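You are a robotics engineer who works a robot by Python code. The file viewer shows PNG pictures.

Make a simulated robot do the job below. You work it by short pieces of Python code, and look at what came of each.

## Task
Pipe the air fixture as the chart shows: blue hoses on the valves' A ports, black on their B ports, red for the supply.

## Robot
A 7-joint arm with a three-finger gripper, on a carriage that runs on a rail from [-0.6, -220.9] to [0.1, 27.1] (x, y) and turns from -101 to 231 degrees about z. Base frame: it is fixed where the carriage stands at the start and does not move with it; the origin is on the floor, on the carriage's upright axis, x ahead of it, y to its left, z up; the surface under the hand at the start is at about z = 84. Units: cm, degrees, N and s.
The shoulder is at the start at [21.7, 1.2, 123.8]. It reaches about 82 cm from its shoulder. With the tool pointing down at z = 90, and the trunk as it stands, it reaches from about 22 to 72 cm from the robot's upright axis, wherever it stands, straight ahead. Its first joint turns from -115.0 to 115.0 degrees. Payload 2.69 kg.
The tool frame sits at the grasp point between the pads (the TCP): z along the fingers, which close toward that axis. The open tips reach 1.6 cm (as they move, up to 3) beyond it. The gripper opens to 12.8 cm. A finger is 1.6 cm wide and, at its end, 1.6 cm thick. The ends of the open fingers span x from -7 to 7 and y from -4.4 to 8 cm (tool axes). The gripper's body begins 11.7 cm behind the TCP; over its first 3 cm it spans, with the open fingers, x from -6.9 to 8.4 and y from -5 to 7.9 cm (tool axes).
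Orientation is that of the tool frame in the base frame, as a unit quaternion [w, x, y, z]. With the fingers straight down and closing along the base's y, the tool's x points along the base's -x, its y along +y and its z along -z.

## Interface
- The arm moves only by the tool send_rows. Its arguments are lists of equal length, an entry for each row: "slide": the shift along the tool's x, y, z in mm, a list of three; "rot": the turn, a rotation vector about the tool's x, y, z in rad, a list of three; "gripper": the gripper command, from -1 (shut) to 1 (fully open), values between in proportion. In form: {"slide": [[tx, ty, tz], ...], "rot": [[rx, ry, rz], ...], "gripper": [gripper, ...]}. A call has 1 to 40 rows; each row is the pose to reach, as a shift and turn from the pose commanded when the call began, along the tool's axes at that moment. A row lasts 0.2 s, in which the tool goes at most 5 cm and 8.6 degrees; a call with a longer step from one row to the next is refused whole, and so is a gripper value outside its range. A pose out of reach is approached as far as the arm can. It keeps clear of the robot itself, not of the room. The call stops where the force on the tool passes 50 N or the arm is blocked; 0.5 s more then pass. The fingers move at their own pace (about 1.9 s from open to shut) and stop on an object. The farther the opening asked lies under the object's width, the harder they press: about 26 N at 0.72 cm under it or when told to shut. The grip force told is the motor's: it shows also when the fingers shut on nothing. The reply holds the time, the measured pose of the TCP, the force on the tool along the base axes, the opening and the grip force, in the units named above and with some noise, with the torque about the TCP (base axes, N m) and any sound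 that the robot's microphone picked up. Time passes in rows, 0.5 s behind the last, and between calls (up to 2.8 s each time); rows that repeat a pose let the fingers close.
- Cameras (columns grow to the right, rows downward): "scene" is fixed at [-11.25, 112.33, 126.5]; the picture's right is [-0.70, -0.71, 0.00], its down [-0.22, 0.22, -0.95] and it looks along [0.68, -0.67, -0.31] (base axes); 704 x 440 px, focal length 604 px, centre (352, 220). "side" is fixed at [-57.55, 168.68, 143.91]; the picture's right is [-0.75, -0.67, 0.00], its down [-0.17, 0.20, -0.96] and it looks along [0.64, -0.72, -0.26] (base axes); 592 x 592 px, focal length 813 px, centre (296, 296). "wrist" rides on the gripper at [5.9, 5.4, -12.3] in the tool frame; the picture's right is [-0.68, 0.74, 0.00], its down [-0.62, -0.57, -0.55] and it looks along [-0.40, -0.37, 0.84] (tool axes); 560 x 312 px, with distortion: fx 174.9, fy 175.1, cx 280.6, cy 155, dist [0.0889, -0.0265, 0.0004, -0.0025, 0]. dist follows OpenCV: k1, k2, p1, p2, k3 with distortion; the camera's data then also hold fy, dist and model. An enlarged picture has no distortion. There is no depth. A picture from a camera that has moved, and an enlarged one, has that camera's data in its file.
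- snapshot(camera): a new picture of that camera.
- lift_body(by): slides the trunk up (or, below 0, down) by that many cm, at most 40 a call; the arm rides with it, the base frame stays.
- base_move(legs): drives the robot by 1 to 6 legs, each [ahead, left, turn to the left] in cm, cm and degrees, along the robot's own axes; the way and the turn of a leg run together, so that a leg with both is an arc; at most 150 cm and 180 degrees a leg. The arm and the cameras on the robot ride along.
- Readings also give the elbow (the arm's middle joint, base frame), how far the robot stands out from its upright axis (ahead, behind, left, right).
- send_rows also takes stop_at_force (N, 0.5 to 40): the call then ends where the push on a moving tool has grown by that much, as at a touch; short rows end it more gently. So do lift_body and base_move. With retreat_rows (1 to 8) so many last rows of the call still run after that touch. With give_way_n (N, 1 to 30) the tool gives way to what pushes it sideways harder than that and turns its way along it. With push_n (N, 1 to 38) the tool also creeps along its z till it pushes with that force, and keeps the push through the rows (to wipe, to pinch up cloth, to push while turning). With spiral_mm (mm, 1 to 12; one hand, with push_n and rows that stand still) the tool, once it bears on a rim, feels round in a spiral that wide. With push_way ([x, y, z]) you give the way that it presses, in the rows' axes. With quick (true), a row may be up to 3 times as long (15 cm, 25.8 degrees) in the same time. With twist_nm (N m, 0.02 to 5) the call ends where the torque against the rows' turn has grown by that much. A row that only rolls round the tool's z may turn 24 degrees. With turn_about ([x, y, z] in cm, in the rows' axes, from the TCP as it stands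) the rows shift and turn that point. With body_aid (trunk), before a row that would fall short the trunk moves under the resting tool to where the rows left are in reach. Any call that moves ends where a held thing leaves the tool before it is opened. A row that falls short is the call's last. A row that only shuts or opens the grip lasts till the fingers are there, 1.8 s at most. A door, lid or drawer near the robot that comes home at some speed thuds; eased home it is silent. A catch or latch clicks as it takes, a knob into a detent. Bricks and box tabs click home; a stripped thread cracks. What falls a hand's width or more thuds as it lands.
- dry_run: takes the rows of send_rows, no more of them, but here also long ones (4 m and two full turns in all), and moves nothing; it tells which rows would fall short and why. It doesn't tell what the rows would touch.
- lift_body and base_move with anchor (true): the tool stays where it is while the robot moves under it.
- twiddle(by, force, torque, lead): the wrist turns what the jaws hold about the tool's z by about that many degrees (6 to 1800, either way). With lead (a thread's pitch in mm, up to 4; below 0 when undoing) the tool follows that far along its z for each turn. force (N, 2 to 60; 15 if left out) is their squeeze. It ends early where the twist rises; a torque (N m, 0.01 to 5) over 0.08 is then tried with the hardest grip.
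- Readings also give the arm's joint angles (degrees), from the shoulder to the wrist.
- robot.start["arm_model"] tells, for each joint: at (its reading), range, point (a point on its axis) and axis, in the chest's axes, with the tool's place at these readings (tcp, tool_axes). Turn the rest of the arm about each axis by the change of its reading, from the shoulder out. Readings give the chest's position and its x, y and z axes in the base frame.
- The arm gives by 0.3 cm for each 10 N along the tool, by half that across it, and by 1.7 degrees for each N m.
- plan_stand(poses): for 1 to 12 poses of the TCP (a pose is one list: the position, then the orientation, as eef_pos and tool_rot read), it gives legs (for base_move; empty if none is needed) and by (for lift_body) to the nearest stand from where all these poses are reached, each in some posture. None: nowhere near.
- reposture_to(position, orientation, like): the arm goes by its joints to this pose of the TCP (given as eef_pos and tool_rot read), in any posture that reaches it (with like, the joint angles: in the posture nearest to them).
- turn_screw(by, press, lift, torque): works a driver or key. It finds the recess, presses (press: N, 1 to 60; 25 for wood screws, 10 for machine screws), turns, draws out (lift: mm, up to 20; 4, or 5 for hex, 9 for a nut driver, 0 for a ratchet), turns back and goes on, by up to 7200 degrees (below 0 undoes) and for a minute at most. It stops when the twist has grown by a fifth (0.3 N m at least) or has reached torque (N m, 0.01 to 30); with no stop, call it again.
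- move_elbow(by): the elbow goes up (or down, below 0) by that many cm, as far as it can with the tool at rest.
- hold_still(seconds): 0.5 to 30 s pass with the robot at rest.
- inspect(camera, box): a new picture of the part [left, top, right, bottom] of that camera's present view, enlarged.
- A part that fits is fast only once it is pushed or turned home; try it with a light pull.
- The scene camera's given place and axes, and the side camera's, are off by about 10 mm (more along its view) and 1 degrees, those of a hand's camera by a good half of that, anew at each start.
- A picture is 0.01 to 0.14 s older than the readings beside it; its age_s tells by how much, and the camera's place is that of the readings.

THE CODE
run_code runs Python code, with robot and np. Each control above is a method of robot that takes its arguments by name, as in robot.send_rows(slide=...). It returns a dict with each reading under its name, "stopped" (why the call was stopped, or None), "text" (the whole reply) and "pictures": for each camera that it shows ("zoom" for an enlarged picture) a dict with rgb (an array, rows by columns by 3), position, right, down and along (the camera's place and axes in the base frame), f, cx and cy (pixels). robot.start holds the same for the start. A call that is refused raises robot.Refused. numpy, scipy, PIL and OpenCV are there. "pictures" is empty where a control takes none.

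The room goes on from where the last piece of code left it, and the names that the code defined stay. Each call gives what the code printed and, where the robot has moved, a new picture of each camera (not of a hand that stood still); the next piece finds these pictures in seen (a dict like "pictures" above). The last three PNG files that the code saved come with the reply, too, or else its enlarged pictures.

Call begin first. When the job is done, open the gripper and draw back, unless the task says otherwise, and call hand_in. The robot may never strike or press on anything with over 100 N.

Request:
begin()

```text
The code runs in /workdir/runs/start0.
time_s: 0.0
eef_pos: [59.16, -2.72, 115.04]
tool_rot: [0.0, 0.0, 1.0, 0.0]
wrist_force: [-1.1, 0.1, 0.4]
torque: [-0.03, -0.02, 0.0]
width: 12.78
finger_force: 0.0
joint angles: [-4.5, 10.7, 24.9, 91.8, -20.8, 74.5, -27.0]
elbow: [36.95, -0.51, 150.41]
trunk travel left (down, up): [-87.5, 11.5]
robot x, y, heading: [0.31, -0.01, 0.2]
stands out: [67.1, 21.8, 48.1, 242.0]
chest position: [-0.0, -0.0, 125.8]
chest axes: [[1.0, 0.0, 0.0], [0.0, 1.0, 0.0], [0.0, 0.0, 1.0]]
at 0 s; pictures: scene, wrist, side
```

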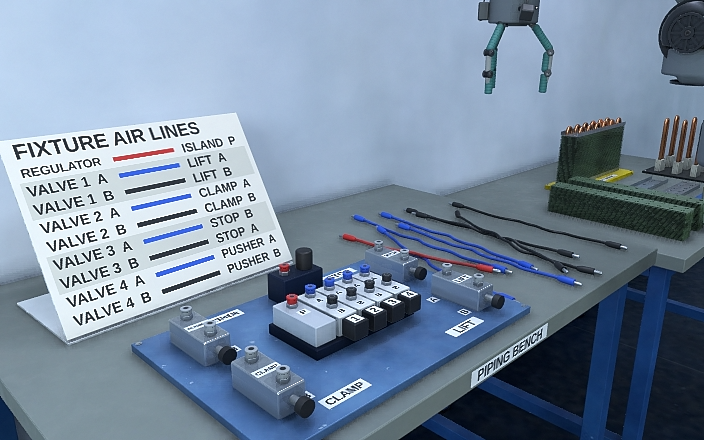

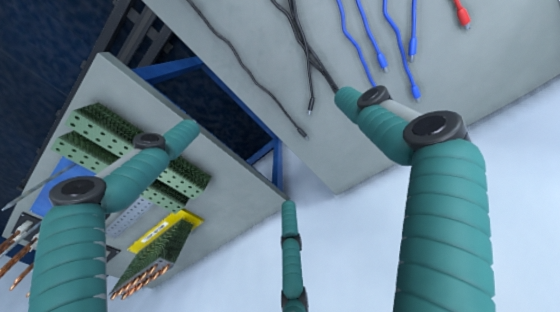

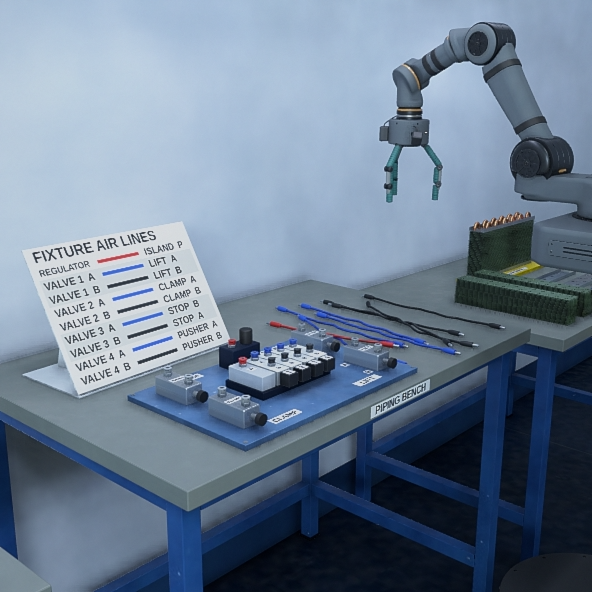

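```python
import json
from PIL import Image
print({k:v for k,v in robot.start.items() if k not in('pictures','text')})
for k,p in robot.start['pictures'].items():
    print(k,{a:b for a,b in p.items() if a!='rgb'})
def zoom(cam,box,name=None):
    r=robot.inspect(camera=cam,box=box)
    z=r['pictures']['zoom']
    if name: Image.fromarray(z['rgb']).save(name)
    return z
z=zoom('scene',[0,100,300,350],'a.png');print(z['rgb'].shape,{a:b for a,b in z.items() if a!='rgb'})
z=zoom('scene',[240,230,530,410],'b.png')
z=zoom('scene',[330,180,650,320],'c.png')
```

```text
{'stopped': None, 'time_s': 0.0, 'eef_pos': [59.16, -2.72, 115.04], 'tool_rot': [0.0, 0.0, 1.0, 0.0], 'wrist_force': [-1.1, 0.1, 0.4], 'torque': [-0.03, -0.02, 0.0], 'width': 12.78, 'finger_force': 0.0, 'joint angles': [-4.5, 10.7, 24.9, 91.8, -20.8, 74.5, -27.0], 'elbow': [36.95, -0.51, 150.41], 'trunk travel left (down, up)': [-87.5, 11.5], 'robot x, y, heading': [0.31, -0.01, 0.2], 'stands out': [67.1, 21.8, 48.1, 242.0], 'chest position': [-0.0, -0.0, 125.8], 'chest axes': [[1.0, 0.0, 0.0], [0.0, 1.0, 0.0], [0.0, 0.0, 1.0]], 'arm_model': {'at': [-4.49, 10.68, 24.94, 91.83, -20.83, 74.52, -27.02], 'range': [[-112.0, 112.0], [-135.0, 135.0], [-18.0, 155.0], [2.0, 147.0], [-164.0, 164.0], [-164.0, 164.0], [-172.0, 172.0]], 'point': [[6.0, 0.0, -10.0], [21.65, 1.23, -2.0], [21.65, 1.23, 0.0], [36.86, -0.42, 24.56], [45.05, -1.31, 24.34], [59.12, -2.84, 17.2], [59.12, -2.83, 10.2]], 'axis': [[0.0, 0.0, -1.0], [0.0, 0.0, -1.0], [0.1078, 0.9942, 0.0], [0.1078, 0.9942, 0.0], [0.8876, -0.0963, -0.4504], [0.3934, 0.7714, -0.5001], [-0.0001, 0.0001, -1.0]], 'slides': [False, False, False, False, False, False, False], 'tcp': [59.12, -2.83, -10.8], 'tool_axes': [[-1.0, 0.0, 0.0001], [0.0, 1.0, 0.0001], [-0.0001, 0.0001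, -1.0]]}}
scene {'position': array([-11.25, 112.33, 126.5 ]), 'right': array([-0.7034, -0.7108,  0.    ]), 'down': array([-0.221 ,  0.2187, -0.9504]), 'along': array([ 0.6755, -0.6686, -0.3109]), 'f': 604.4, 'cx': 352.0, 'cy': 220.0, 'age_s': 0.118}
wrist {'position': array([ 53.09,   2.54, 127.41]), 'right': array([ 0.6773,  0.7357, -0.0014]), 'down': array([ 0.6155, -0.5656,  0.5489]), 'along': array([ 0.4031, -0.3727, -0.8359]), 'f': 174.9, 'cx': 280.6, 'cy': 155.0, 'fy': 175.1, 'dist': array([ 0.0889, -0.0265,  0.0004, -0.0025,  0.    ]), 'model': 'radial', 'age_s': 0.094}
side {'position': array([-57.55, 168.68, 143.91]), 'right': array([-0.7467, -0.6651,  0.    ]), 'down': array([-0.1745,  0.1959, -0.965 ]), 'along': array([ 0.6418, -0.7206, -0.2624]), 'f': 813.3, 'cx': 296.0, 'cy': 296.0, 'age_s': 0.121}
(440, 704, 3) {'position': array([-11.25, 112.33, 126.5 ]), 'right': array([-0.7034, -0.7108,  0.    ]), 'down': array([-0.221 ,  0.2187, -0.9504]), 'along': array([ 0.6755, -0.6686, -0.3109]), 'f': 1063.8, 'cx': 619.5, 'cy': 211.2, 'age_s': 0.118}
at 0 s; pictures: a.png, b.png, c.png
```

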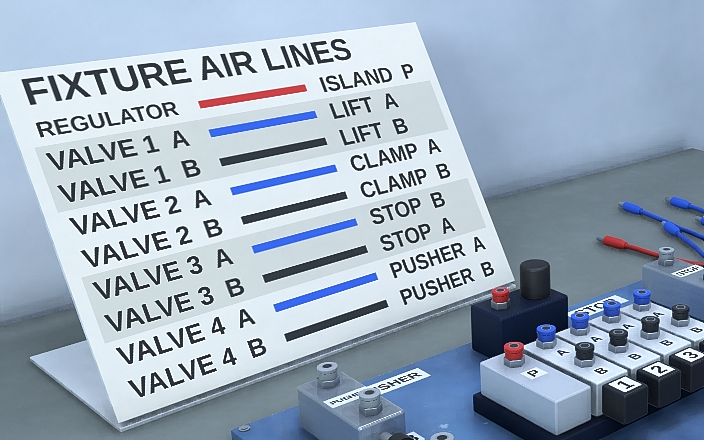

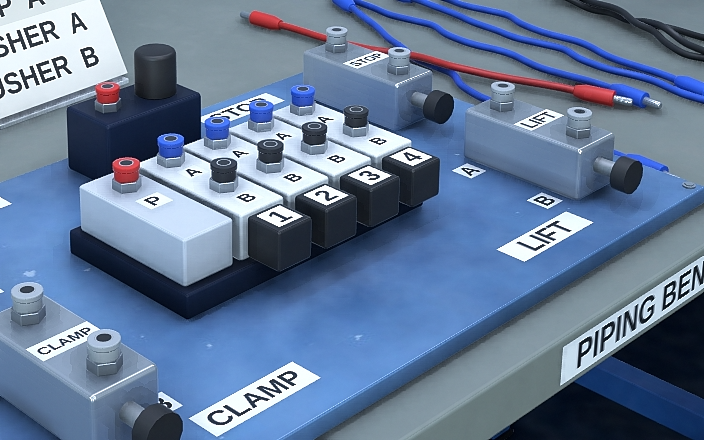

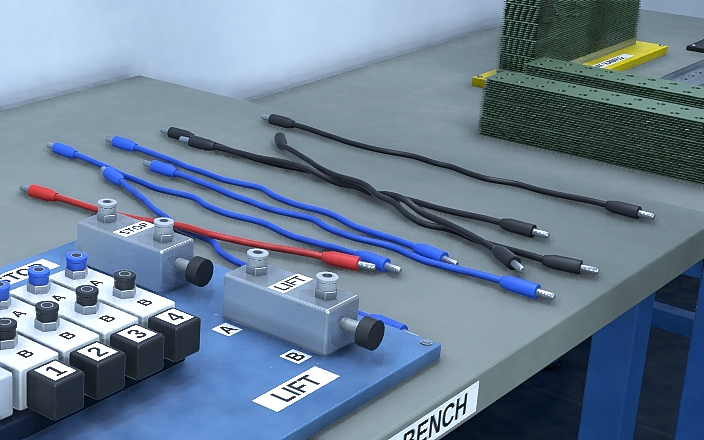

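```python
import time, cv2
from scipy.spatial.transform import Rotation as Rot
def ray(p,u,v):
    if 'dist' in p and p['dist'] is not None:
        K=np.array([[p['f'],0,p['cx']],[0,p.get('fy',p['f']),p['cy']],[0,0,1]])
        x,y=cv2.undistortPoints(np.array([[[u,v]]],float),K,np.array(p['dist'])).ravel()
    else:
        x=(u-p['cx'])/p['f'];y=(v-p['cy'])/p.get('fy',p['f'])
    d=np.array(p['along'])+x*np.array(p['right'])+y*np.array(p['down'])
    return np.array(p['position'],float),d/np.linalg.norm(d)
def onz(p,u,v,z):
    o,d=ray(p,u,v);return o+d*(z-o[2])/d[2]
def proj(p,X):
    d=np.array(X,float)-p['position'];c=np.array([d@p['right'],d@p['down'],d@p['along']])
    if 'dist' in p and p['dist'] is not None:
        K=np.array([[p['f'],0,p['cx']],[0,p.get('fy',p['f']),p['cy']],[0,0,1]])
        return cv2.projectPoints(c.reshape(1,1,3),np.zeros(3),np.zeros(3),K,np.array(p['dist']))[0].ravel()
    return np.array([p['cx']+p['f']*c[0]/c[2],p['cy']+p.get('fy',p['f'])*c[1]/c[2]])
def tri(rays):
    A=np.zeros((3,3));b=np.zeros(3)
    for o,d in rays:
        M=np.eye(3)-np.outer(d,d);A+=M;b+=M@o
    X=np.linalg.solve(A,b)
    return X,[round(float(np.linalg.norm(np.cross(X-o,d))),3) for o,d in rays]
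np.set_printoptions(precision=2,suppress=True,linewidth=160)
S=robot.start['pictures']['scene'];D=robot.start['pictures']['side']
for n,uv,z in [('plate',(132,347),85),('plate',(530,308),85),('P',(292,298),91),('reg',(284,267),92),('4B',(386,275),91),('liftB',(478,277),90),('clampB',(283,371),90),('pushA',(186,310),90),('stopA',(378,244),90),('blk end',(625,247),84.5),('blk end',(453,204),84.5),('red',(341,237),84.5),('red',(500,270),86),('table',(656,250),84),('table',(393,184),84),('chart',(68,345),84),('chart',(297,277),84),('chart top',(245,114),110)]:
    print(n,onz(S,*uv,z))
z=zoom('scene',[460,0,580,110],'a.png')
z=zoom('side',[360,100,470,210],'b.png')
z=zoom('side',[120,270,430,460],'c.png')
```

```text
plate [60.69 82.75 85.  ]
plate [29.04 34.18 85.  ]
P [47.44 65.67 91.  ]
reg [54.87 61.08 92.  ]
4B [43.76 50.81 91.  ]
liftB [35.05 39.78 90.  ]
clampB [35.38 76.86 90.  ]
pushA [56.18 76.77 90.  ]
stopA [55.38 40.04 90.  ]
blk end [30.1  -4.14 84.5 ]
blk end [71.62 -4.26 84.5 ]
red [73.6  31.53 84.5 ]
red [39.17 26.6  86.  ]
table [25.63 -8.17 84.  ]
table [95.87 -9.65 84.  ]
chart [69.18 88.09 84.  ]
chart [65.01 50.44 84.  ]
chart top [ 84.72  45.84 110.  ]
at 0 s; pictures: a.png, b.png, c.png
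```

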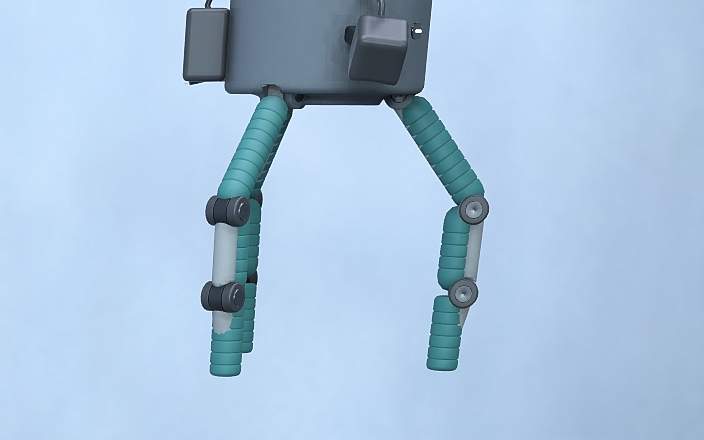

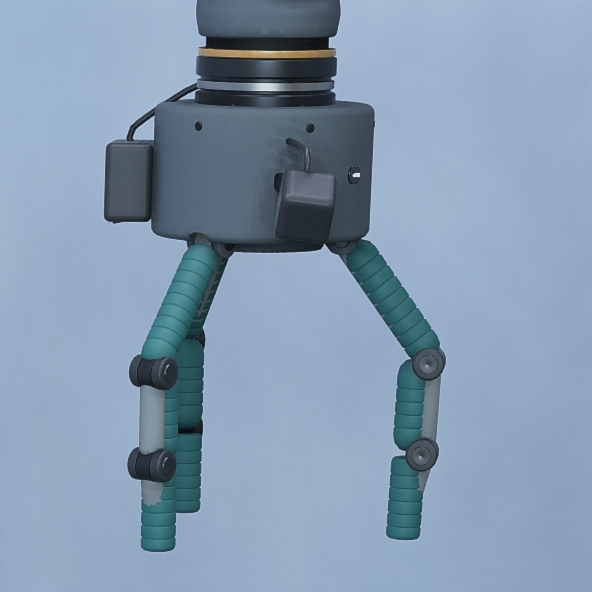

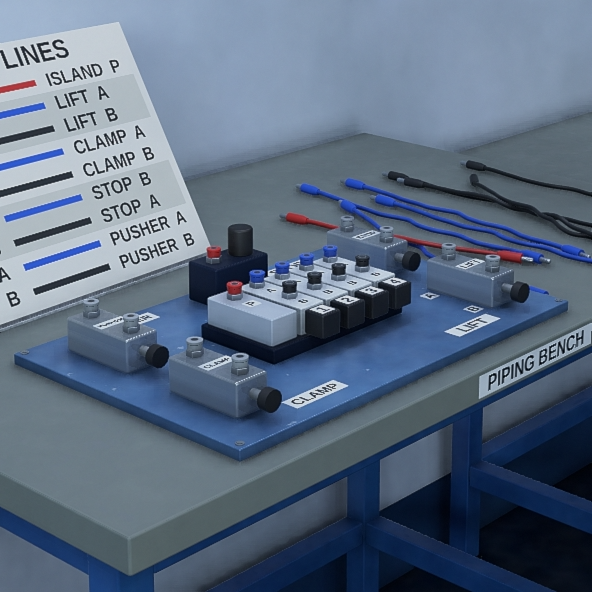

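```python
ST={'r':robot.start,'g':1.0}
def q2R(q): return Rot.from_quat([q[1],q[2],q[3],q[0]]).as_matrix()
def R2q(R):
    q=Rot.from_matrix(R).as_quat();return [float(q[3]),float(q[0]),float(q[1]),float(q[2])]
def pose(r=None):
    r=r or ST['r'];return np.array(r['eef_pos'],float),q2R(r['tool_rot'])
def show(r=None):
    r=r or ST['r']
    p,R=pose(r)
    print('t',r['time_s'],'p',p,'z',R[:,2],'y',R[:,1],'F',r['wrist_force'],'T',r['torque'],'w',r['width'],'ff',r['finger_force'],'J',r['joint angles'],'stop',r['stopped'],{k:v for k,v in r.items() if 'sound' in k or 'heard' in k})
def rows(slide,rot,g,**k):
    r=robot.send_rows(slide=[[float(a) for a in s] for s in slide],rot=[[float(a) for a in s] for s in rot],gripper=[float(a) for a in g],**k)
    ST['r']=r;ST['g']=float(g[-1]);return r
def grip(g,n=2):
    return rows([[0,0,0]]*n,[[0,0,0]]*n,[g]*n)
r=grip(-1);print(r['text']);print(r.keys())
z=zoom('scene',[460,0,580,110],'a.png')
z=zoom('side',[360,100,470,210],'b.png')
```

```text
time_s: 2.1
eef_pos: [59.15, -2.7, 115.03]
tool_rot: [0.0, 0.0, 1.0, 0.0]
wrist_force: [-0.2, -0.2, 0.0]
mean force: [-0.11, -0.18, -0.12]
torque: [-0.01, 0.01, 0.0]
width: 0.24
finger_force: 24.8
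joint angles: [-4.5, 10.7, 24.9, 91.8, -20.8, 74.5, -27.0]
elbow: [36.95, -0.51, 150.41]
joints allow a turn about the tool's z of: [210.0, -150.0]
trunk travel left (down, up): [-87.5, 11.5]
robot x, y, heading: [0.31, -0.01, 0.2]
stands out: [66.1, 21.8, 48.1, 242.0]
chest position: [-0.0, -0.0, 125.8]
chest axes: [[1.0, 0.0, 0.0], [0.0, 1.0, 0.0], [0.0, 0.0, 1.0]]
dict_keys(['stopped', 'text', 'time_s', 'eef_pos', 'tool_rot', 'wrist_force', 'mean force', 'torque', 'width', 'finger_force', 'joint angles', 'elbow', "joints allow a turn about the tool's z of", 'trunk travel left (down, up)', 'robot x, y, heading', 'stands out', 'chest position', 'chest axes', 'pictures'])
at 2 s; pictures: scene, wrist, side, a.png, b.png
```

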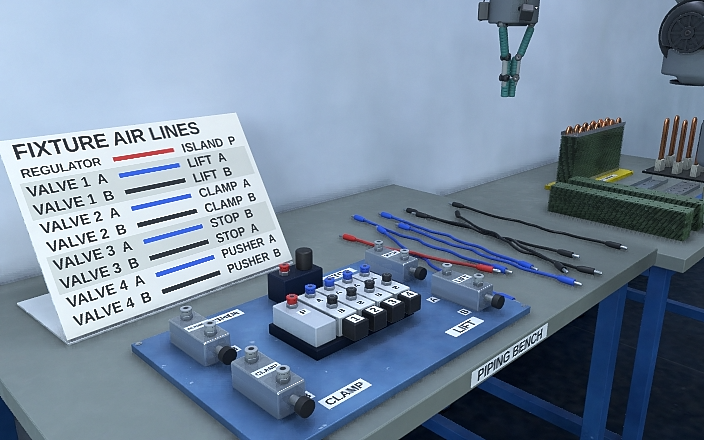

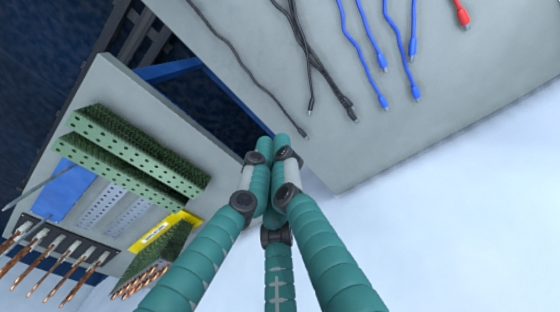

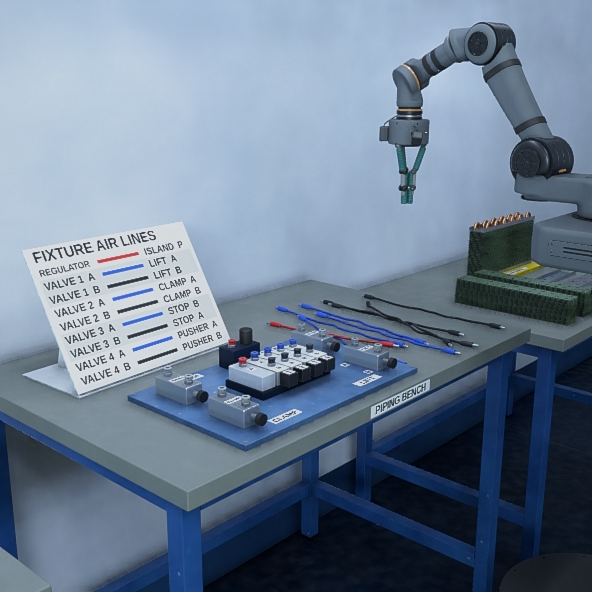

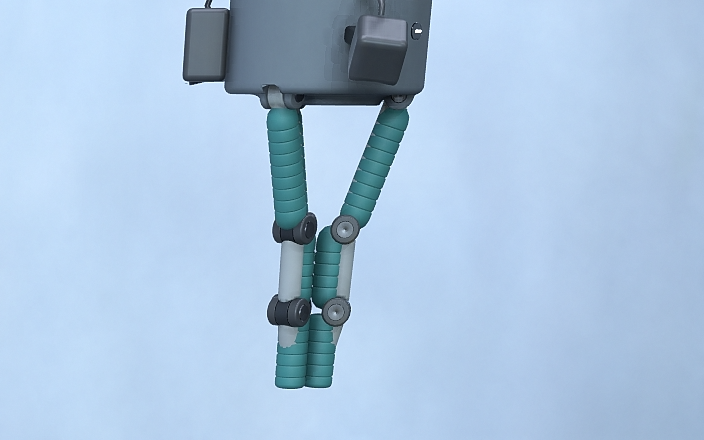

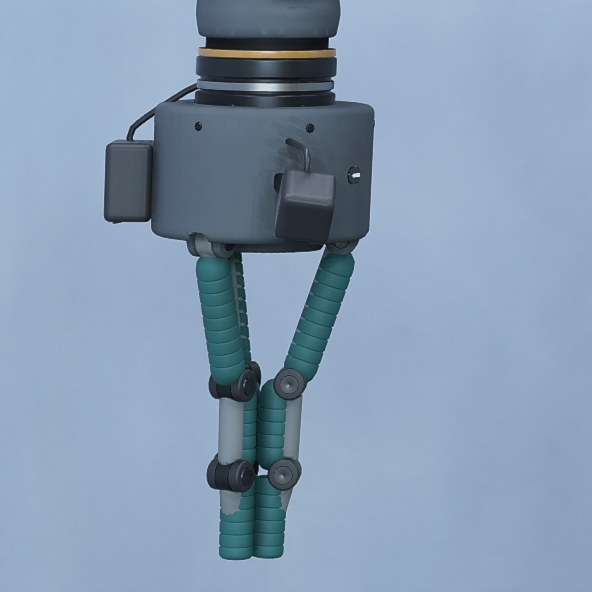

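```python
z=zoom('wrist',[220,110,330,200],'a.png');print(z['rgb'].shape,{a:b for a,b in z.items() if a!='rgb'})
z=zoom('scene',[540,225,640,295],'b.png')
z=zoom('wrist',[260,0,500,150],'c.png')
```

```text
(312, 560, 3) {'position': array([ 53.1 ,   2.55, 127.41]), 'right': array([ 0.68,  0.74, -0.  ]), 'down': array([ 0.62, -0.57,  0.55]), 'along': array([ 0.4 , -0.37, -0.84]), 'f': 609.8, 'cx': 298.4, 'cy': 155.8, 'age_s': 0.111}
at 2 s; pictures: a.png, b.png, c.png
```

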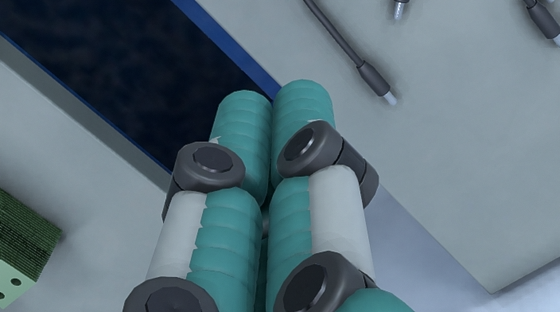

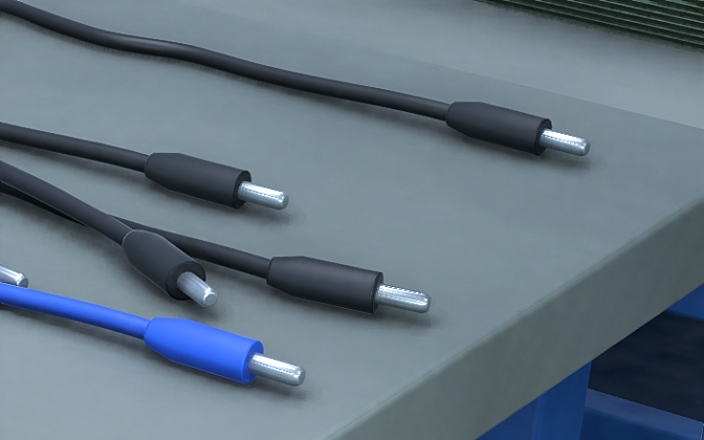

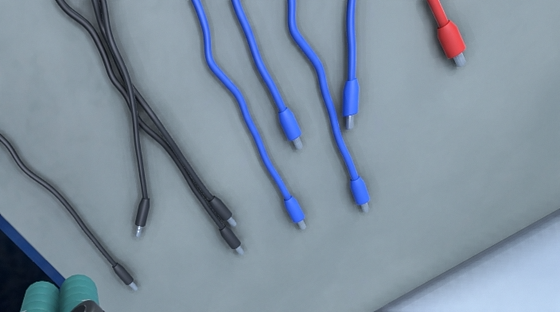

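```python
r=robot.base_move(legs=[[0,26.5,0]]);ST['r']=r;print(r['text'])
```

```text
time_s: 4.6
eef_pos: [59.15, 23.82, 114.92]
tool_rot: [0.0, -0.002, 1.0, 0.001]
wrist_force: [-0.2, 0.7, 0.3]
torque: [0.0, 0.01, 0.02]
width: 0.24
finger_force: 25.1
joint angles: [-4.5, 10.7, 24.9, 91.8, -20.8, 74.5, -27.0]
elbow: [36.69, 26.03, 150.23]
trunk travel left (down, up): [-87.5, 11.5]
robot x, y, heading: [-0.05, 26.27, 0.2]
stands out: [66.1, 21.9, 22.4, 268.4]
chest position: [0.11, 26.34, 125.78]
chest axes: [[1.0, 0.0047, -0.0001], [-0.0047, 1.0, 0.0003], [0.0001, -0.0003, 1.0]]
at 5 s; pictures: scene, wrist, side
```

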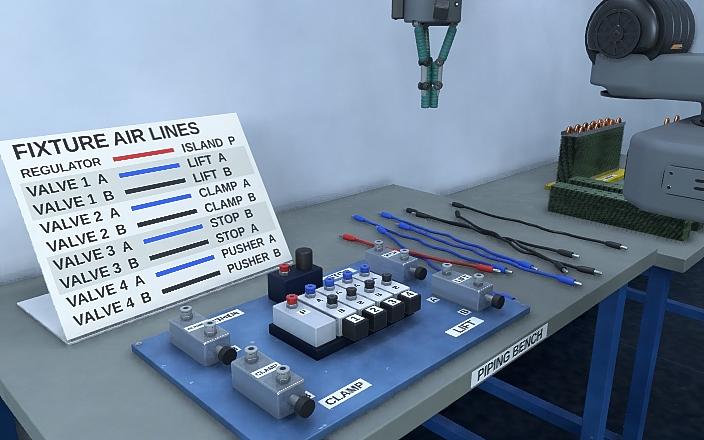

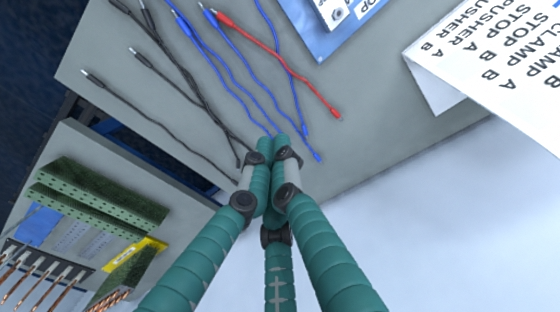

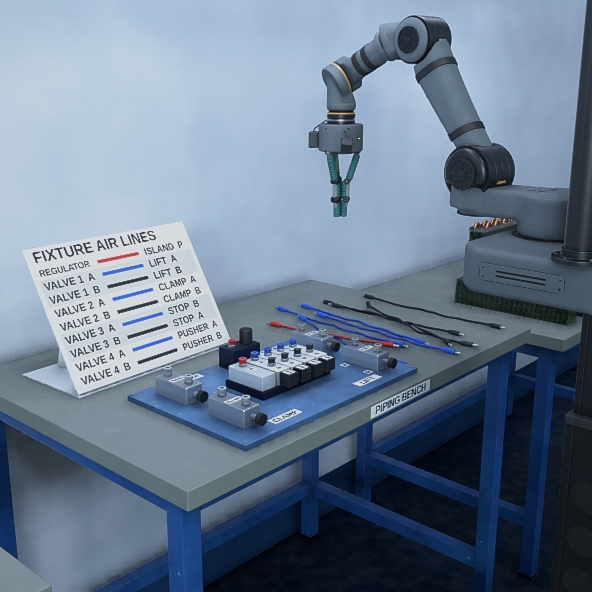

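```python
from scipy.spatial.transform import Slerp
from scipy.optimize import least_squares
AM=robot.start['arm_model']
def fk(J,r=None,full=False):
    r=r or ST['r']
    Rr=np.eye(3);t=np.zeros(3);pts=[]
    for a0,j,pt,ax in zip(AM['at'],J,AM['point'],AM['axis']):
        pt=np.array(pt);ax=np.array(ax)/np.linalg.norm(ax)
        pts.append(Rr@pt+t)
        Q=Rot.from_rotvec(ax*np.radians(j-a0)).as_matrix()
        t=t+Rr@(pt-Q@pt);Rr=Rr@Q
    C=np.array(r['chest axes']).T;c=np.array(r['chest position'])
    p=C@(Rr@np.array(AM['tcp'])+t)+c;R=C@Rr@np.array(AM['tool_axes']).T
    if full: return p,R,[C@x+c for x in pts]
    return p,R
def path_rows(wps,step=2.5,ang=7.0,start=None):
    p0,R0=start or pose()
    sl=[];ro=[];pp,Rp=p0,R0
    for p,R in wps:
        p=np.array(p,float);R=Rp if R is None else R
        dv=Rot.from_matrix(Rp.T@R).as_rotvec()
        n=max(1,int(np.ceil(max(np.linalg.norm(p-pp)/step,np.degrees(np.linalg.norm(dv))/ang))))
        for i in range(1,n+1):
            pi=pp+(p-pp)*i/n;Ri=Rp@Rot.from_rotvec(dv*i/n).as_matrix()
            sl.append(pi);ro.append(Ri)
        pp,Rp=p,R
    return sl,ro
def rel(ps,Rs,start=None):
    p0,R0=start or pose()
    return [list(map(float,10*R0.T@(p-p0))) for p in ps],[list(map(float,Rot.from_matrix(R0.T@R).as_rotvec())) for R in Rs]
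def go(wps,g=None,step=2.5,ang=7.0,**k):
    ps,Rs=path_rows(wps,step,ang)
    g=ST['g'] if g is None else g
    while ps:
        # keep the turn of a call well under 180 degrees
        n=min(40,len(ps));R0=pose()[1]
        for i in range(n):
            if Rot.from_matrix(R0.T@Rs[i]).magnitude()>2.6: n=max(i,1);break
        s,ro=rel(ps[:n],Rs[:n]);r=rows(s,ro,[g]*n,**k)
        ps,Rs=ps[n:],Rs[n:]
        if r['stopped']: print('STOPPED',r['stopped']);break
    return r
def mv(p,R=None,**k): return go([(p,R)],**k)
def dry(wps,g=None):
    ps,Rs=path_rows(wps,10,25);s,ro=rel(ps,Rs)
    return robot.dry_run(slide=s,rot=ro,gripper=[ST['g']]*len(s))
RD=np.array([[-1,0,0],[0,1,0],[0,0,-1.]])
def Rz(a): return Rot.from_rotvec([0,0,np.radians(a)]).as_matrix()
def Rax(v,a): v=np.array(v,float);return Rot.from_rotvec(v/np.linalg.norm(v)*np.radians(a)).as_matrix()
print(fk(ST['r']['joint angles']),pose())
print(dry([([47,58,108],RD)])['text'])
r=mv([47,58,108],RD,g=1);show()
```

```text
(array([ 59.28,  23.79, 115.01]), array([[-1., -0.,  0.],
       [-0.,  1.,  0.],
       [-0.,  0., -1.]])) (array([ 59.15,  23.82, 114.92]), array([[-1., -0., -0.],
       [-0.,  1.,  0.],
       [-0.,  0., -1.]]))
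every row is in reach
t 8.2 p [ 46.89  57.94 107.89] z [ 0. -0. -1.] y [-0.  1. -0.] F [0.3, 0.5, -0.3] T [0.01, 0.02, 0.01] w 12.76 ff 0.1 J [-39.5, 2.9, 28.1, 105.3, -14.5, 54.3, 22.5] stop None {}
at 8 s; pictures: scene, wrist, side
```

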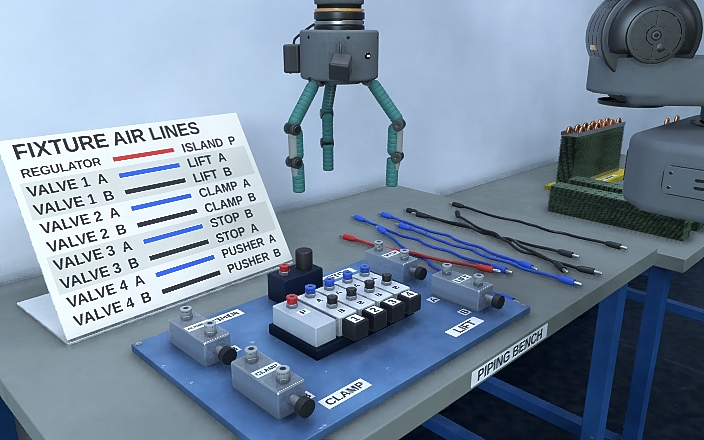

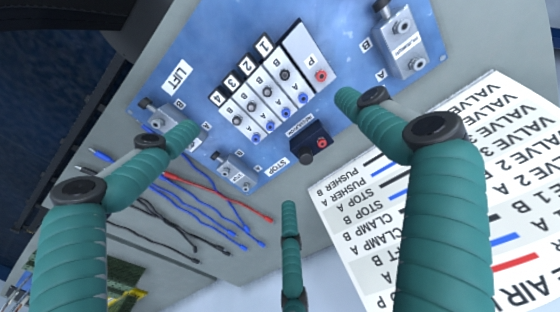

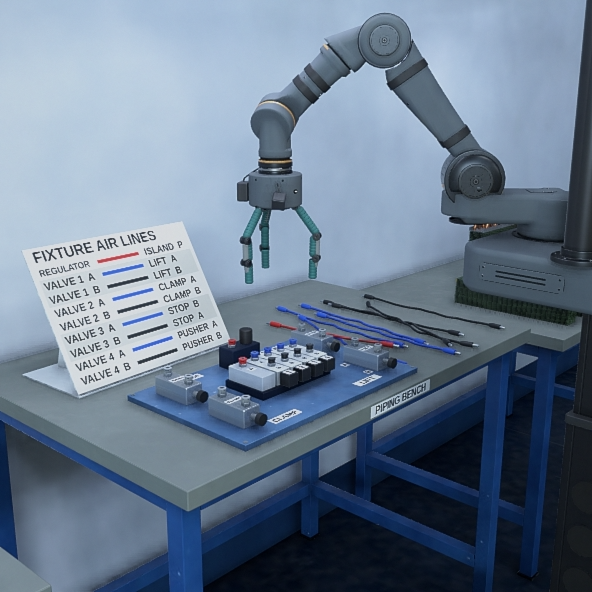

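```python
r=mv([47,58,101],RD);show()
SZ={'wrist':(560,312),'scene':(704,440),'side':(592,592)}
CAM={'scene':S,'side':D}
def wcam():
    return robot.snapshot(camera='wrist')['pictures']['wrist']
def zat(cam,X,mag=6,name=None,base=None):
    p=base or (wcam() if cam=='wrist' else CAM[cam])
    u,v=proj(p,X);W,H=SZ[cam];w,h=W/mag,H/mag
    l=min(max(u-w/2,0),W-w);t=min(max(v-h/2,0),H-h)
    return zoom(cam,[int(round(l)),int(round(t)),int(round(l+w)),int(round(t+h))],name)
w=wcam()
z=zat('wrist',[46,58,91],2.5,'a.png',w)
z=zat('wrist',[47.4,65.7,91],6,'b.png',w)
z=zat('scene',[46,62,91],6,'c.png')
print({a:b for a,b in z.items() if a!='rgb'})
```

```text
t 9.3 p [ 47.24  58.3  101.07] z [ 0. -0. -1.] y [-0.  1. -0.] F [0.7, -0.3, -0.3] T [0.0, -0.01, 0.0] w 12.76 ff 0.0 J [-39.9, 3.7, 37.6, 108.3, -10.3, 39.7, 26.3] stop None {}
{'position': array([-11.25, 112.33, 126.5 ]), 'right': array([-0.7 , -0.71,  0.  ]), 'down': array([-0.22,  0.22, -0.95]), 'along': array([ 0.68, -0.67, -0.31]), 'f': 3594.0, 'cx': 545.2, 'cy': -214.1, 'age_s': 0.111}
at 9 s; pictures: scene, wrist, side, a.png, b.png, c.png
```

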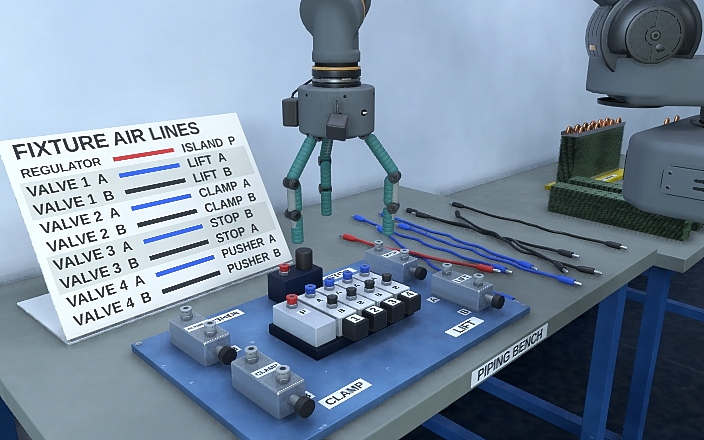

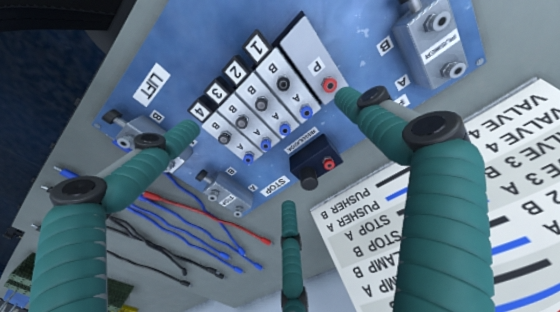

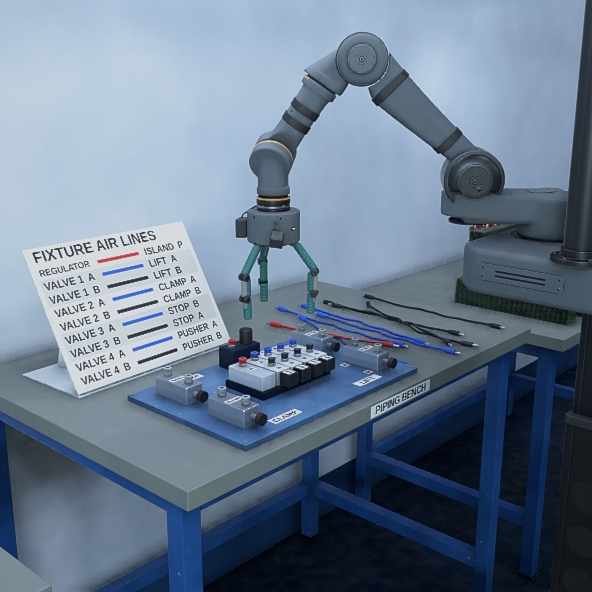

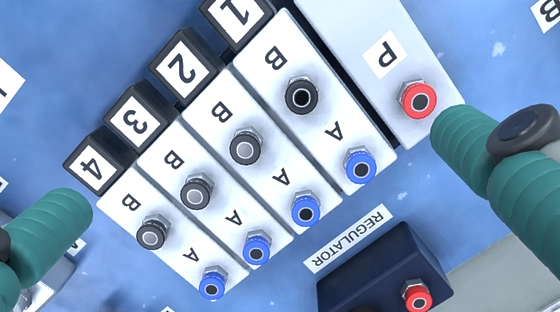

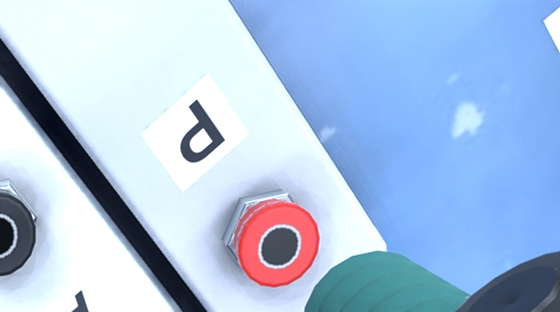

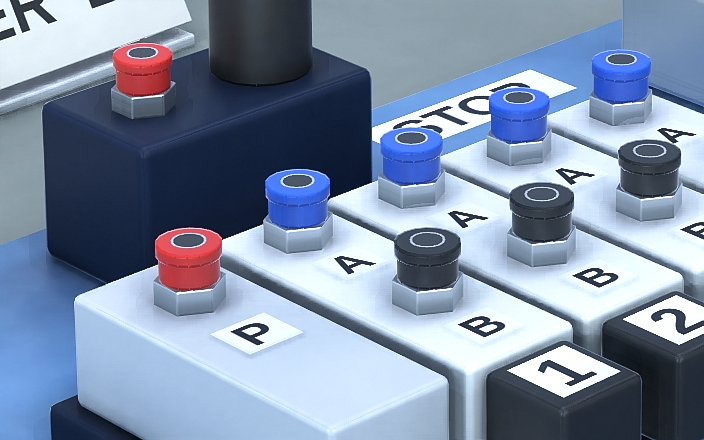

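```python
w=seen['wrist']
uvW={'P':(330,85),'1A':(306,111),'2A':(284,129),'3A':(265,145),'4A':(248,158),'1B':(283,84),'2B':(261,104),'3B':(241,123),'4B':(224,138),'REG':(329,164),'PUSHB':(441,19),'PUSHA':(456,70),'STOPB':(211,197),'STOPA':(237,213)}
uvS={'P':(292,297),'1A':(310,287),'2A':(329,280),'3A':(347,273),'4A':(364,267),'1B':(332,297),'2B':(351,289),'3B':(369,282),'4B':(386,275),'REG':(284,265),'PUSHB':(210,323),'PUSHA':(186,309),'STOPB':(404,251),'STOPA':(378,242),'LIFTA':(447,266),'LIFTB':(478,277),'CLAMPA':(251,349),'CLAMPB':(283,369)}
F={}
for k in uvW:
    F[k],e=tri([ray(w,*uvW[k]),ray(S,*uvS[k])]);print(k,F[k],e)
for k in uvS:
    if k not in F: F[k]=onz(S,*uvS[k],F['PUSHA'][2]);print(k,F[k])
for i in range(3):
    r=robot.hold_still(seconds=0.5);ST['r']=r;show()
```

```text
P [48.79 64.71 90.4 ] [0.094, 0.094]
1A [49.5  60.63 90.34] [0.045, 0.045]
2A [49.57 56.71 90.21] [0.154, 0.154]
3A [49.63 52.82 90.18] [0.226, 0.226]
4A [49.5  49.17 90.18] [0.284, 0.284]
1B [44.87 60.61 90.33] [0.046, 0.046]
2B [44.78 56.9  90.39] [0.128, 0.128]
3B [44.82 52.97 90.29] [0.254, 0.254]
4B [44.67 49.42 90.41] [0.272, 0.272]
REG [59.12 57.82 90.15] [0.045, 0.045]
PUSHB [51.3  76.34 89.86] [0.195, 0.195]
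PUSHA [57.63 76.2  89.63] [0.27, 0.27]
STOPB [51.01 37.48 89.58] [0.599, 0.599]
STOPA [57.55 37.   89.28] [0.538, 0.538]
LIFTA [41.49 38.85 89.63]
LIFTB [35.52 39.04 89.63]
CLAMPA [42.28 76.22 89.63]
CLAMPB [36.18 76.25 89.63]
t 9.8 p [ 47.22  58.22 101.23] z [ 0.  0. -1.] y [0. 1. 0.] F [-0.2, -0.2, 0.4] T [0.02, 0.0, 0.0] w 12.76 ff 0.0 J [-39.9, 3.7, 37.4, 108.5, -10.2, 39.5, 26.3] stop None {}
t 10.3 p [ 47.22  58.21 101.24] z [ 0.  0. -1.] y [-0.  1.  0.] F [-0.1, 0.3, -0.1] T [0.01, 0.01, -0.03] w 12.76 ff 0.0 J [-39.9, 3.7, 37.4, 108.5, -10.3, 39.5, 26.3] stop None {}
t 10.8 p [ 47.22  58.21 101.24] z [ 0.  0. -1.] y [-0.  1.  0.] F [0.2, 0.6, 0.5] T [-0.03, 0.05, -0.01] w 12.76 ff 0.0 J [-39.9, 3.7, 37.4, 108.5, -10.3, 39.5, 26.3] stop None {}
at 11 s; pictures: scene, wrist, side
```

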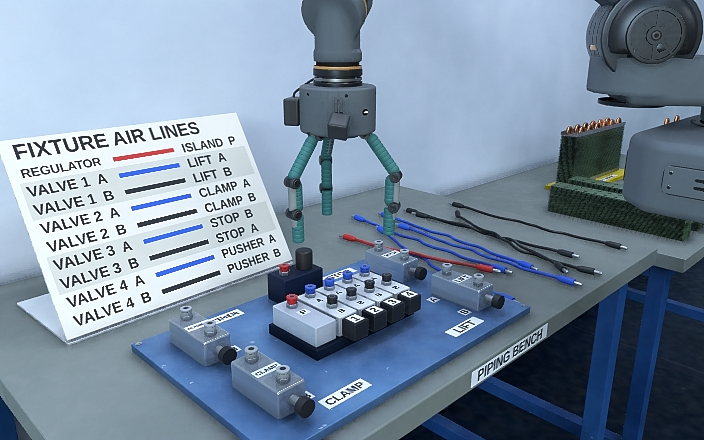

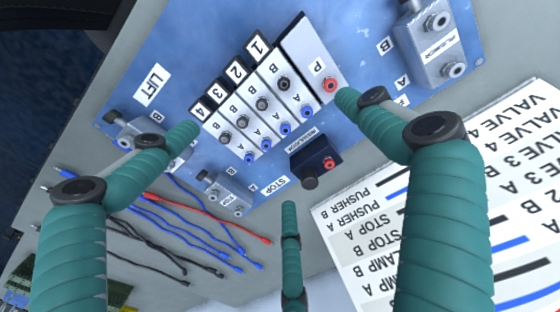

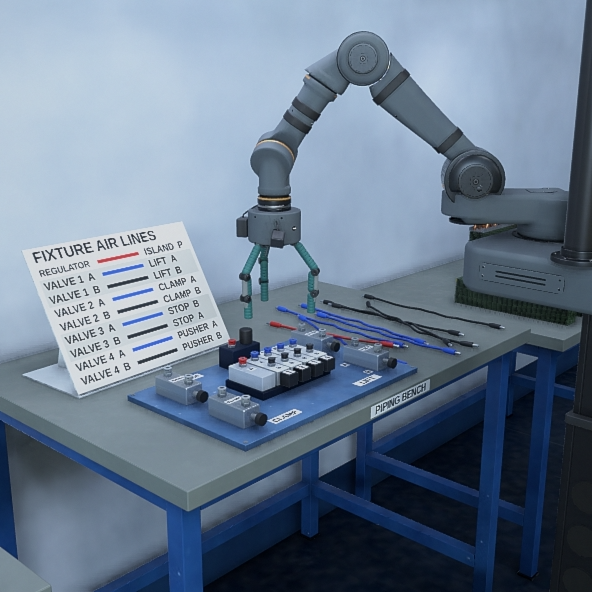

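```python
def go(wps,g=None,step=2.5,ang=7.0,settle=3,**k):
    ps,Rs=path_rows(wps,step,ang)
    ps+= [ps[-1]]*settle;Rs+=[Rs[-1]]*settle
    g=ST['g'] if g is None else g
    p0,R0=pose();st=(p0,R0)
    while ps:
        n=min(40,len(ps))
        for i in range(n):
            if Rot.from_matrix(st[1].T@Rs[i]).magnitude()>2.6: n=max(i,1);break
        s,ro=rel(ps[:n],Rs[:n],st);r=rows(s,ro,[g]*n,**k)
        st=(ps[n-1],Rs[n-1])
        ps,Rs=ps[n:],Rs[n:]
        if r['stopped']: print('STOPPED',r['stopped']);break
    return r
def projN(p,X):
    X=np.asarray(X,float);d=X-p['position'];c=np.stack([d@p['right'],d@p['down'],d@p['along']],-1)
    x=c[...,0]/c[...,2];y=c[...,1]/c[...,2]
    if p.get('dist') is not None:
        k1,k2,p1,p2,k3=p['dist'];r2=x*x+y*y;ra=1+k1*r2+k2*r2*r2
        x,y=x*ra+2*p1*x*y+p2*(r2+2*x*x),y*ra+p1*(r2+2*y*y)+2*p2*x*y
    return np.stack([p['cx']+p['f']*x,p['cy']+p.get('fy',p['f'])*y],-1),c[...,2]
def rect(p,C,half,res,ex=(0,-1,0),ey=(-1,0,0)):
    # view of the plane through C; picture right = ex, down = ey
    hx,hy=(half,half) if np.isscalar(half) else half
    a=np.arange(-hx,hx+res/2,res);b=np.arange(-hy,hy+res/2,res)
    X=np.array(C,float)+a[None,:,None]*np.array(ex,float)+b[:,None,None]*np.array(ey,float)
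    uv,zc=projN(p,X);uv[zc<=0]=-10
    return cv2.remap(p['rgb'],uv[...,0].astype(np.float32),uv[...,1].astype(np.float32),cv2.INTER_CUBIC),X
def holefind(p,C,half=1.3,res=0.02):
    im,X=rect(p,C,half,res);g=im.astype(np.float32).mean(2)
    n=int(0.46/res);yy,xx=np.mgrid[-n:n+1,-n:n+1]*res;rr=np.hypot(xx,yy);th=np.arctan2(yy,xx)
    resp=[]
    for s in range(8):
        sec=((th-s*np.pi/4)%(2*np.pi))<np.pi/4
        a=np.exp(-((rr-RH-0.03)/0.025)**2)*sec;b=np.exp(-((rr-RH+0.04)/0.03)**2)*sec
        resp.append(cv2.filter2D(g,-1,(a/a.sum()-b/b.sum()).astype(np.float32)))
    resp=np.array(resp);sc=np.sqrt(np.maximum(resp,0)).mean(0)**2
    sc[:n]=0;sc[-n:]=0;sc[:,:n]=0;sc[:,-n:]=0
    i,j=np.unravel_index(sc.argmax(),sc.shape)
    def sub(a,b,c): 
        d=a-2*b+c;return 0 if d==0 else 0.5*(a-c)/d
    di=sub(*sc[i-1:i+2,j]);dj=sub(*sc[i,j-1:j+2])
    Xc=X[i,j]+di*(X[1,0]-X[0,0])+dj*(X[0,1]-X[0,0])
    im=im.copy();cv2.circle(im,(j,i),1,(255,255,0),-1)
    return projN(p,Xc)[0],float(sc[i,j]),float(resp[:,i,j].min()),im
RH=0.3
w=wcam();ims=[]
for k in ['P','1A','1B','2B','REG','PUSHA','PUSHB','STOPB']:
    z=zat('wrist',F[k],6,None,w);uv,s,m,im=holefind(z,F[k]);print(k,uv,s,m,z['f']);ims.append(im)
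ims2=[]
for k in ['P','1A','1B','2B','REG','PUSHA','PUSHB','STOPB']:
    z=zat('scene',F[k],6);uv,s,m,im=holefind(z,F[k]);print(k,uv,s,m);ims2.append(im)
Image.fromarray(np.vstack([np.hstack(ims),np.hstack(ims2)])).save('a.png')
```

```text
P [286.69 162.39] 28.190990447998047 0.1415192186832428 1072.2
1A [289.98 164.5 ] 32.1616325378418 -0.36513572931289673 1063.0
1B [285.63 153.36] 28.778587341308594 -0.48728346824645996 1064.2
2B [281.08 128.91] 24.21204948425293 0.8927879929542542 1065.4
REG [285.05 165.07] 28.280908584594727 -1.5342473983764648 1052.8
PUSHA [299.42 170.33] 30.951963424682617 -0.5743606686592102 1087.8
PUSHB [297.35 127.6 ] 30.74401092529297 0.08692622929811478 1099.2
STOPB [264.58 170.57] 32.793174743652344 -1.6250009536743164 1059.1
P [357.25 218.95] 36.51142120361328 -4.849289417266846
1A [347.74 216.04] 41.96687698364258 -4.412723541259766
1B [352.51 215.38] 34.3692512512207 -2.9421403408050537
2B [350.61 216.96] 29.200759887695312 -12.59798526763916
REG [353.33 218.75] 38.0688591003418 -5.93077278137207
PUSHA [356.98 222.1 ] 33.62714385986328 -6.390238285064697
PUSHB [324.71 229.13] 35.766326904296875 -6.145146369934082
STOPB [338.64 226.81] 37.185115814208984 -9.768838882446289
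at 11 s; pictures: a.png
```

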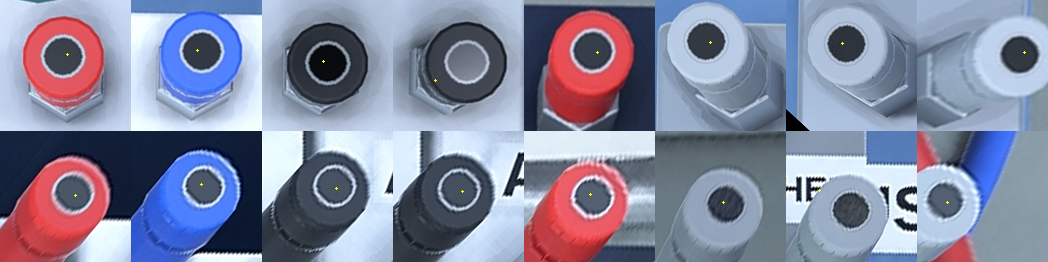

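```python
RH=0.37
def holefind(p,C,half=1.6,res=0.02):
    im,X=rect(p,C,half,res);g=im.astype(np.float32).mean(2)
    n=int(0.5/res);yy,xx=np.mgrid[-n:n+1,-n:n+1]*res;rr=np.hypot(xx,yy);th=np.arctan2(yy,xx)
    resp=[]
    for s in range(8):
        sec=((th-s*np.pi/4)%(2*np.pi))<np.pi/4
        a=np.exp(-((rr-RH-0.03)/0.025)**2)*sec;b=np.exp(-((rr-RH+0.045)/0.03)**2)*sec
        resp.append(cv2.filter2D(g,-1,(a/a.sum()-b/b.sum()).astype(np.float32)))
    resp=np.array(resp);sc=np.sqrt(np.maximum(resp,0)).mean(0)**2
    sc[:n]=0;sc[-n:]=0;sc[:,:n]=0;sc[:,-n:]=0
    i,j=np.unravel_index(sc.argmax(),sc.shape)
    if sc[i,j]<=0: return np.zeros(2),0,0,im
    def sub(a,b,c): 
        d=a-2*b+c;return 0 if d==0 else 0.5*(a-c)/d
    di=sub(*sc[i-1:i+2,j]);dj=sub(*sc[i,j-1:j+2])
    Xc=X[i,j]+di*(X[1,0]-X[0,0])+dj*(X[0,1]-X[0,0])
    im=im.copy();cv2.circle(im,(int(j),int(i)),1,(255,255,0),-1)
    return projN(p,Xc)[0],float(sc[i,j]),float(resp[:,i,j].min()),im
OBS=[]
def collect(cam,tag):
    base=wcam() if cam=='wrist' else CAM[cam];W,H=SZ[cam];ims=[];got=[]
    for k in F:
        uv,zc=projN(base,F[k])
        if zc<=0 or not(15<uv[0]<W-15 and 15<uv[1]<H-15): continue
        z=zat(cam,F[k],6,None,base);uv,s,m,im=holefind(z,F[k])
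        ok=m>15
        if ok:
            OBS.append(dict(cam=cam,tag=tag,k=k,uv=uv,p={a:b for a,b in z.items() if a!='rgb'},s=s,m=m));got.append(k)
        im=cv2.resize(im,(80,80),interpolation=cv2.INTER_AREA);cv2.putText(im,k+('' if ok else ' x'),(2,10),0,0.35,(255,255,0));ims.append(im)
    print(tag,got)
    while len(ims)<18: ims.append(np.zeros((80,80,3),np.uint8))
    return np.hstack(ims)
t0=time.time()
sheet=[collect('wrist','w0')]
print(time.time()-t0)
POSES=[]
def note_pose():
    w=wcam();POSES.append((pose(),{a:b for a,b in w.items() if a!='rgb'}))
note_pose()
r=mv([43,72,101],RD);show();sheet.append(collect('wrist','w1'));note_pose()
r=mv([45,42,101],RD);show();sheet.append(collect('wrist','w2'));note_pose()
r=mv([47,20,112],RD);show();sheet.append(collect('scene','s'));sheet.append(collect('side','d'))
Image.fromarray(np.vstack(sheet)).save('a.png')
```

```text
w0 ['P', '1A', '2A', '3A', '4A', '1B', '2B', '3B', '4B', 'REG', 'PUSHB', 'PUSHA', 'STOPB', 'STOPA']
23.507561206817627
t 12.7 p [ 42.97  71.94 100.83] z [ 0.  0. -1.] y [0. 1. 0.] F [0.4, -0.8, -1.4] T [-0.04, 0.03, 0.02] w 12.76 ff 0.1 J [-49.6, -1.4, 47.9, 86.1, -14.1, 53.7, 37.1] stop None {}
w1 ['P', '1A', '1B', '2B', 'PUSHB', 'PUSHA', 'CLAMPA', 'CLAMPB']
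t 16.0 p [ 44.8   42.15 101.02] z [ 0.  0. -1.] y [0. 1. 0.] F [-0.6, 0.5, 0.4] T [-0.01, 0.0, -0.03] w 12.76 ff 0.0 J [-25.6, 6.2, 25.8, 136.3, -4.9, 20.7, 14.2] stop None {}
w2 ['1A', '2A', '3A', '3B', '4B', 'REG', 'STOPB', 'STOPA', 'LIFTA', 'LIFTB']
t 18.9 p [ 47.06  19.92 112.06] z [ 0.  0. -1.] y [0. 1. 0.] F [0.1, 0.4, 0.1] T [0.02, 0.02, 0.03] w 12.76 ff 0.0 J [2.0, 11.8, 7.0, 127.6, -13.9, 52.9, -27.6] stop None {}
s ['P', '1A', '2A', '3A', '4A', '1B', '2B', '3B', '4B', 'REG', 'PUSHB', 'PUSHA', 'STOPB', 'STOPA', 'LIFTA', 'LIFTB', 'CLAMPA', 'CLAMPB']
d ['PUSHB', 'CLAMPB']
at 19 s; pictures: scene, wrist, side, a.png
```

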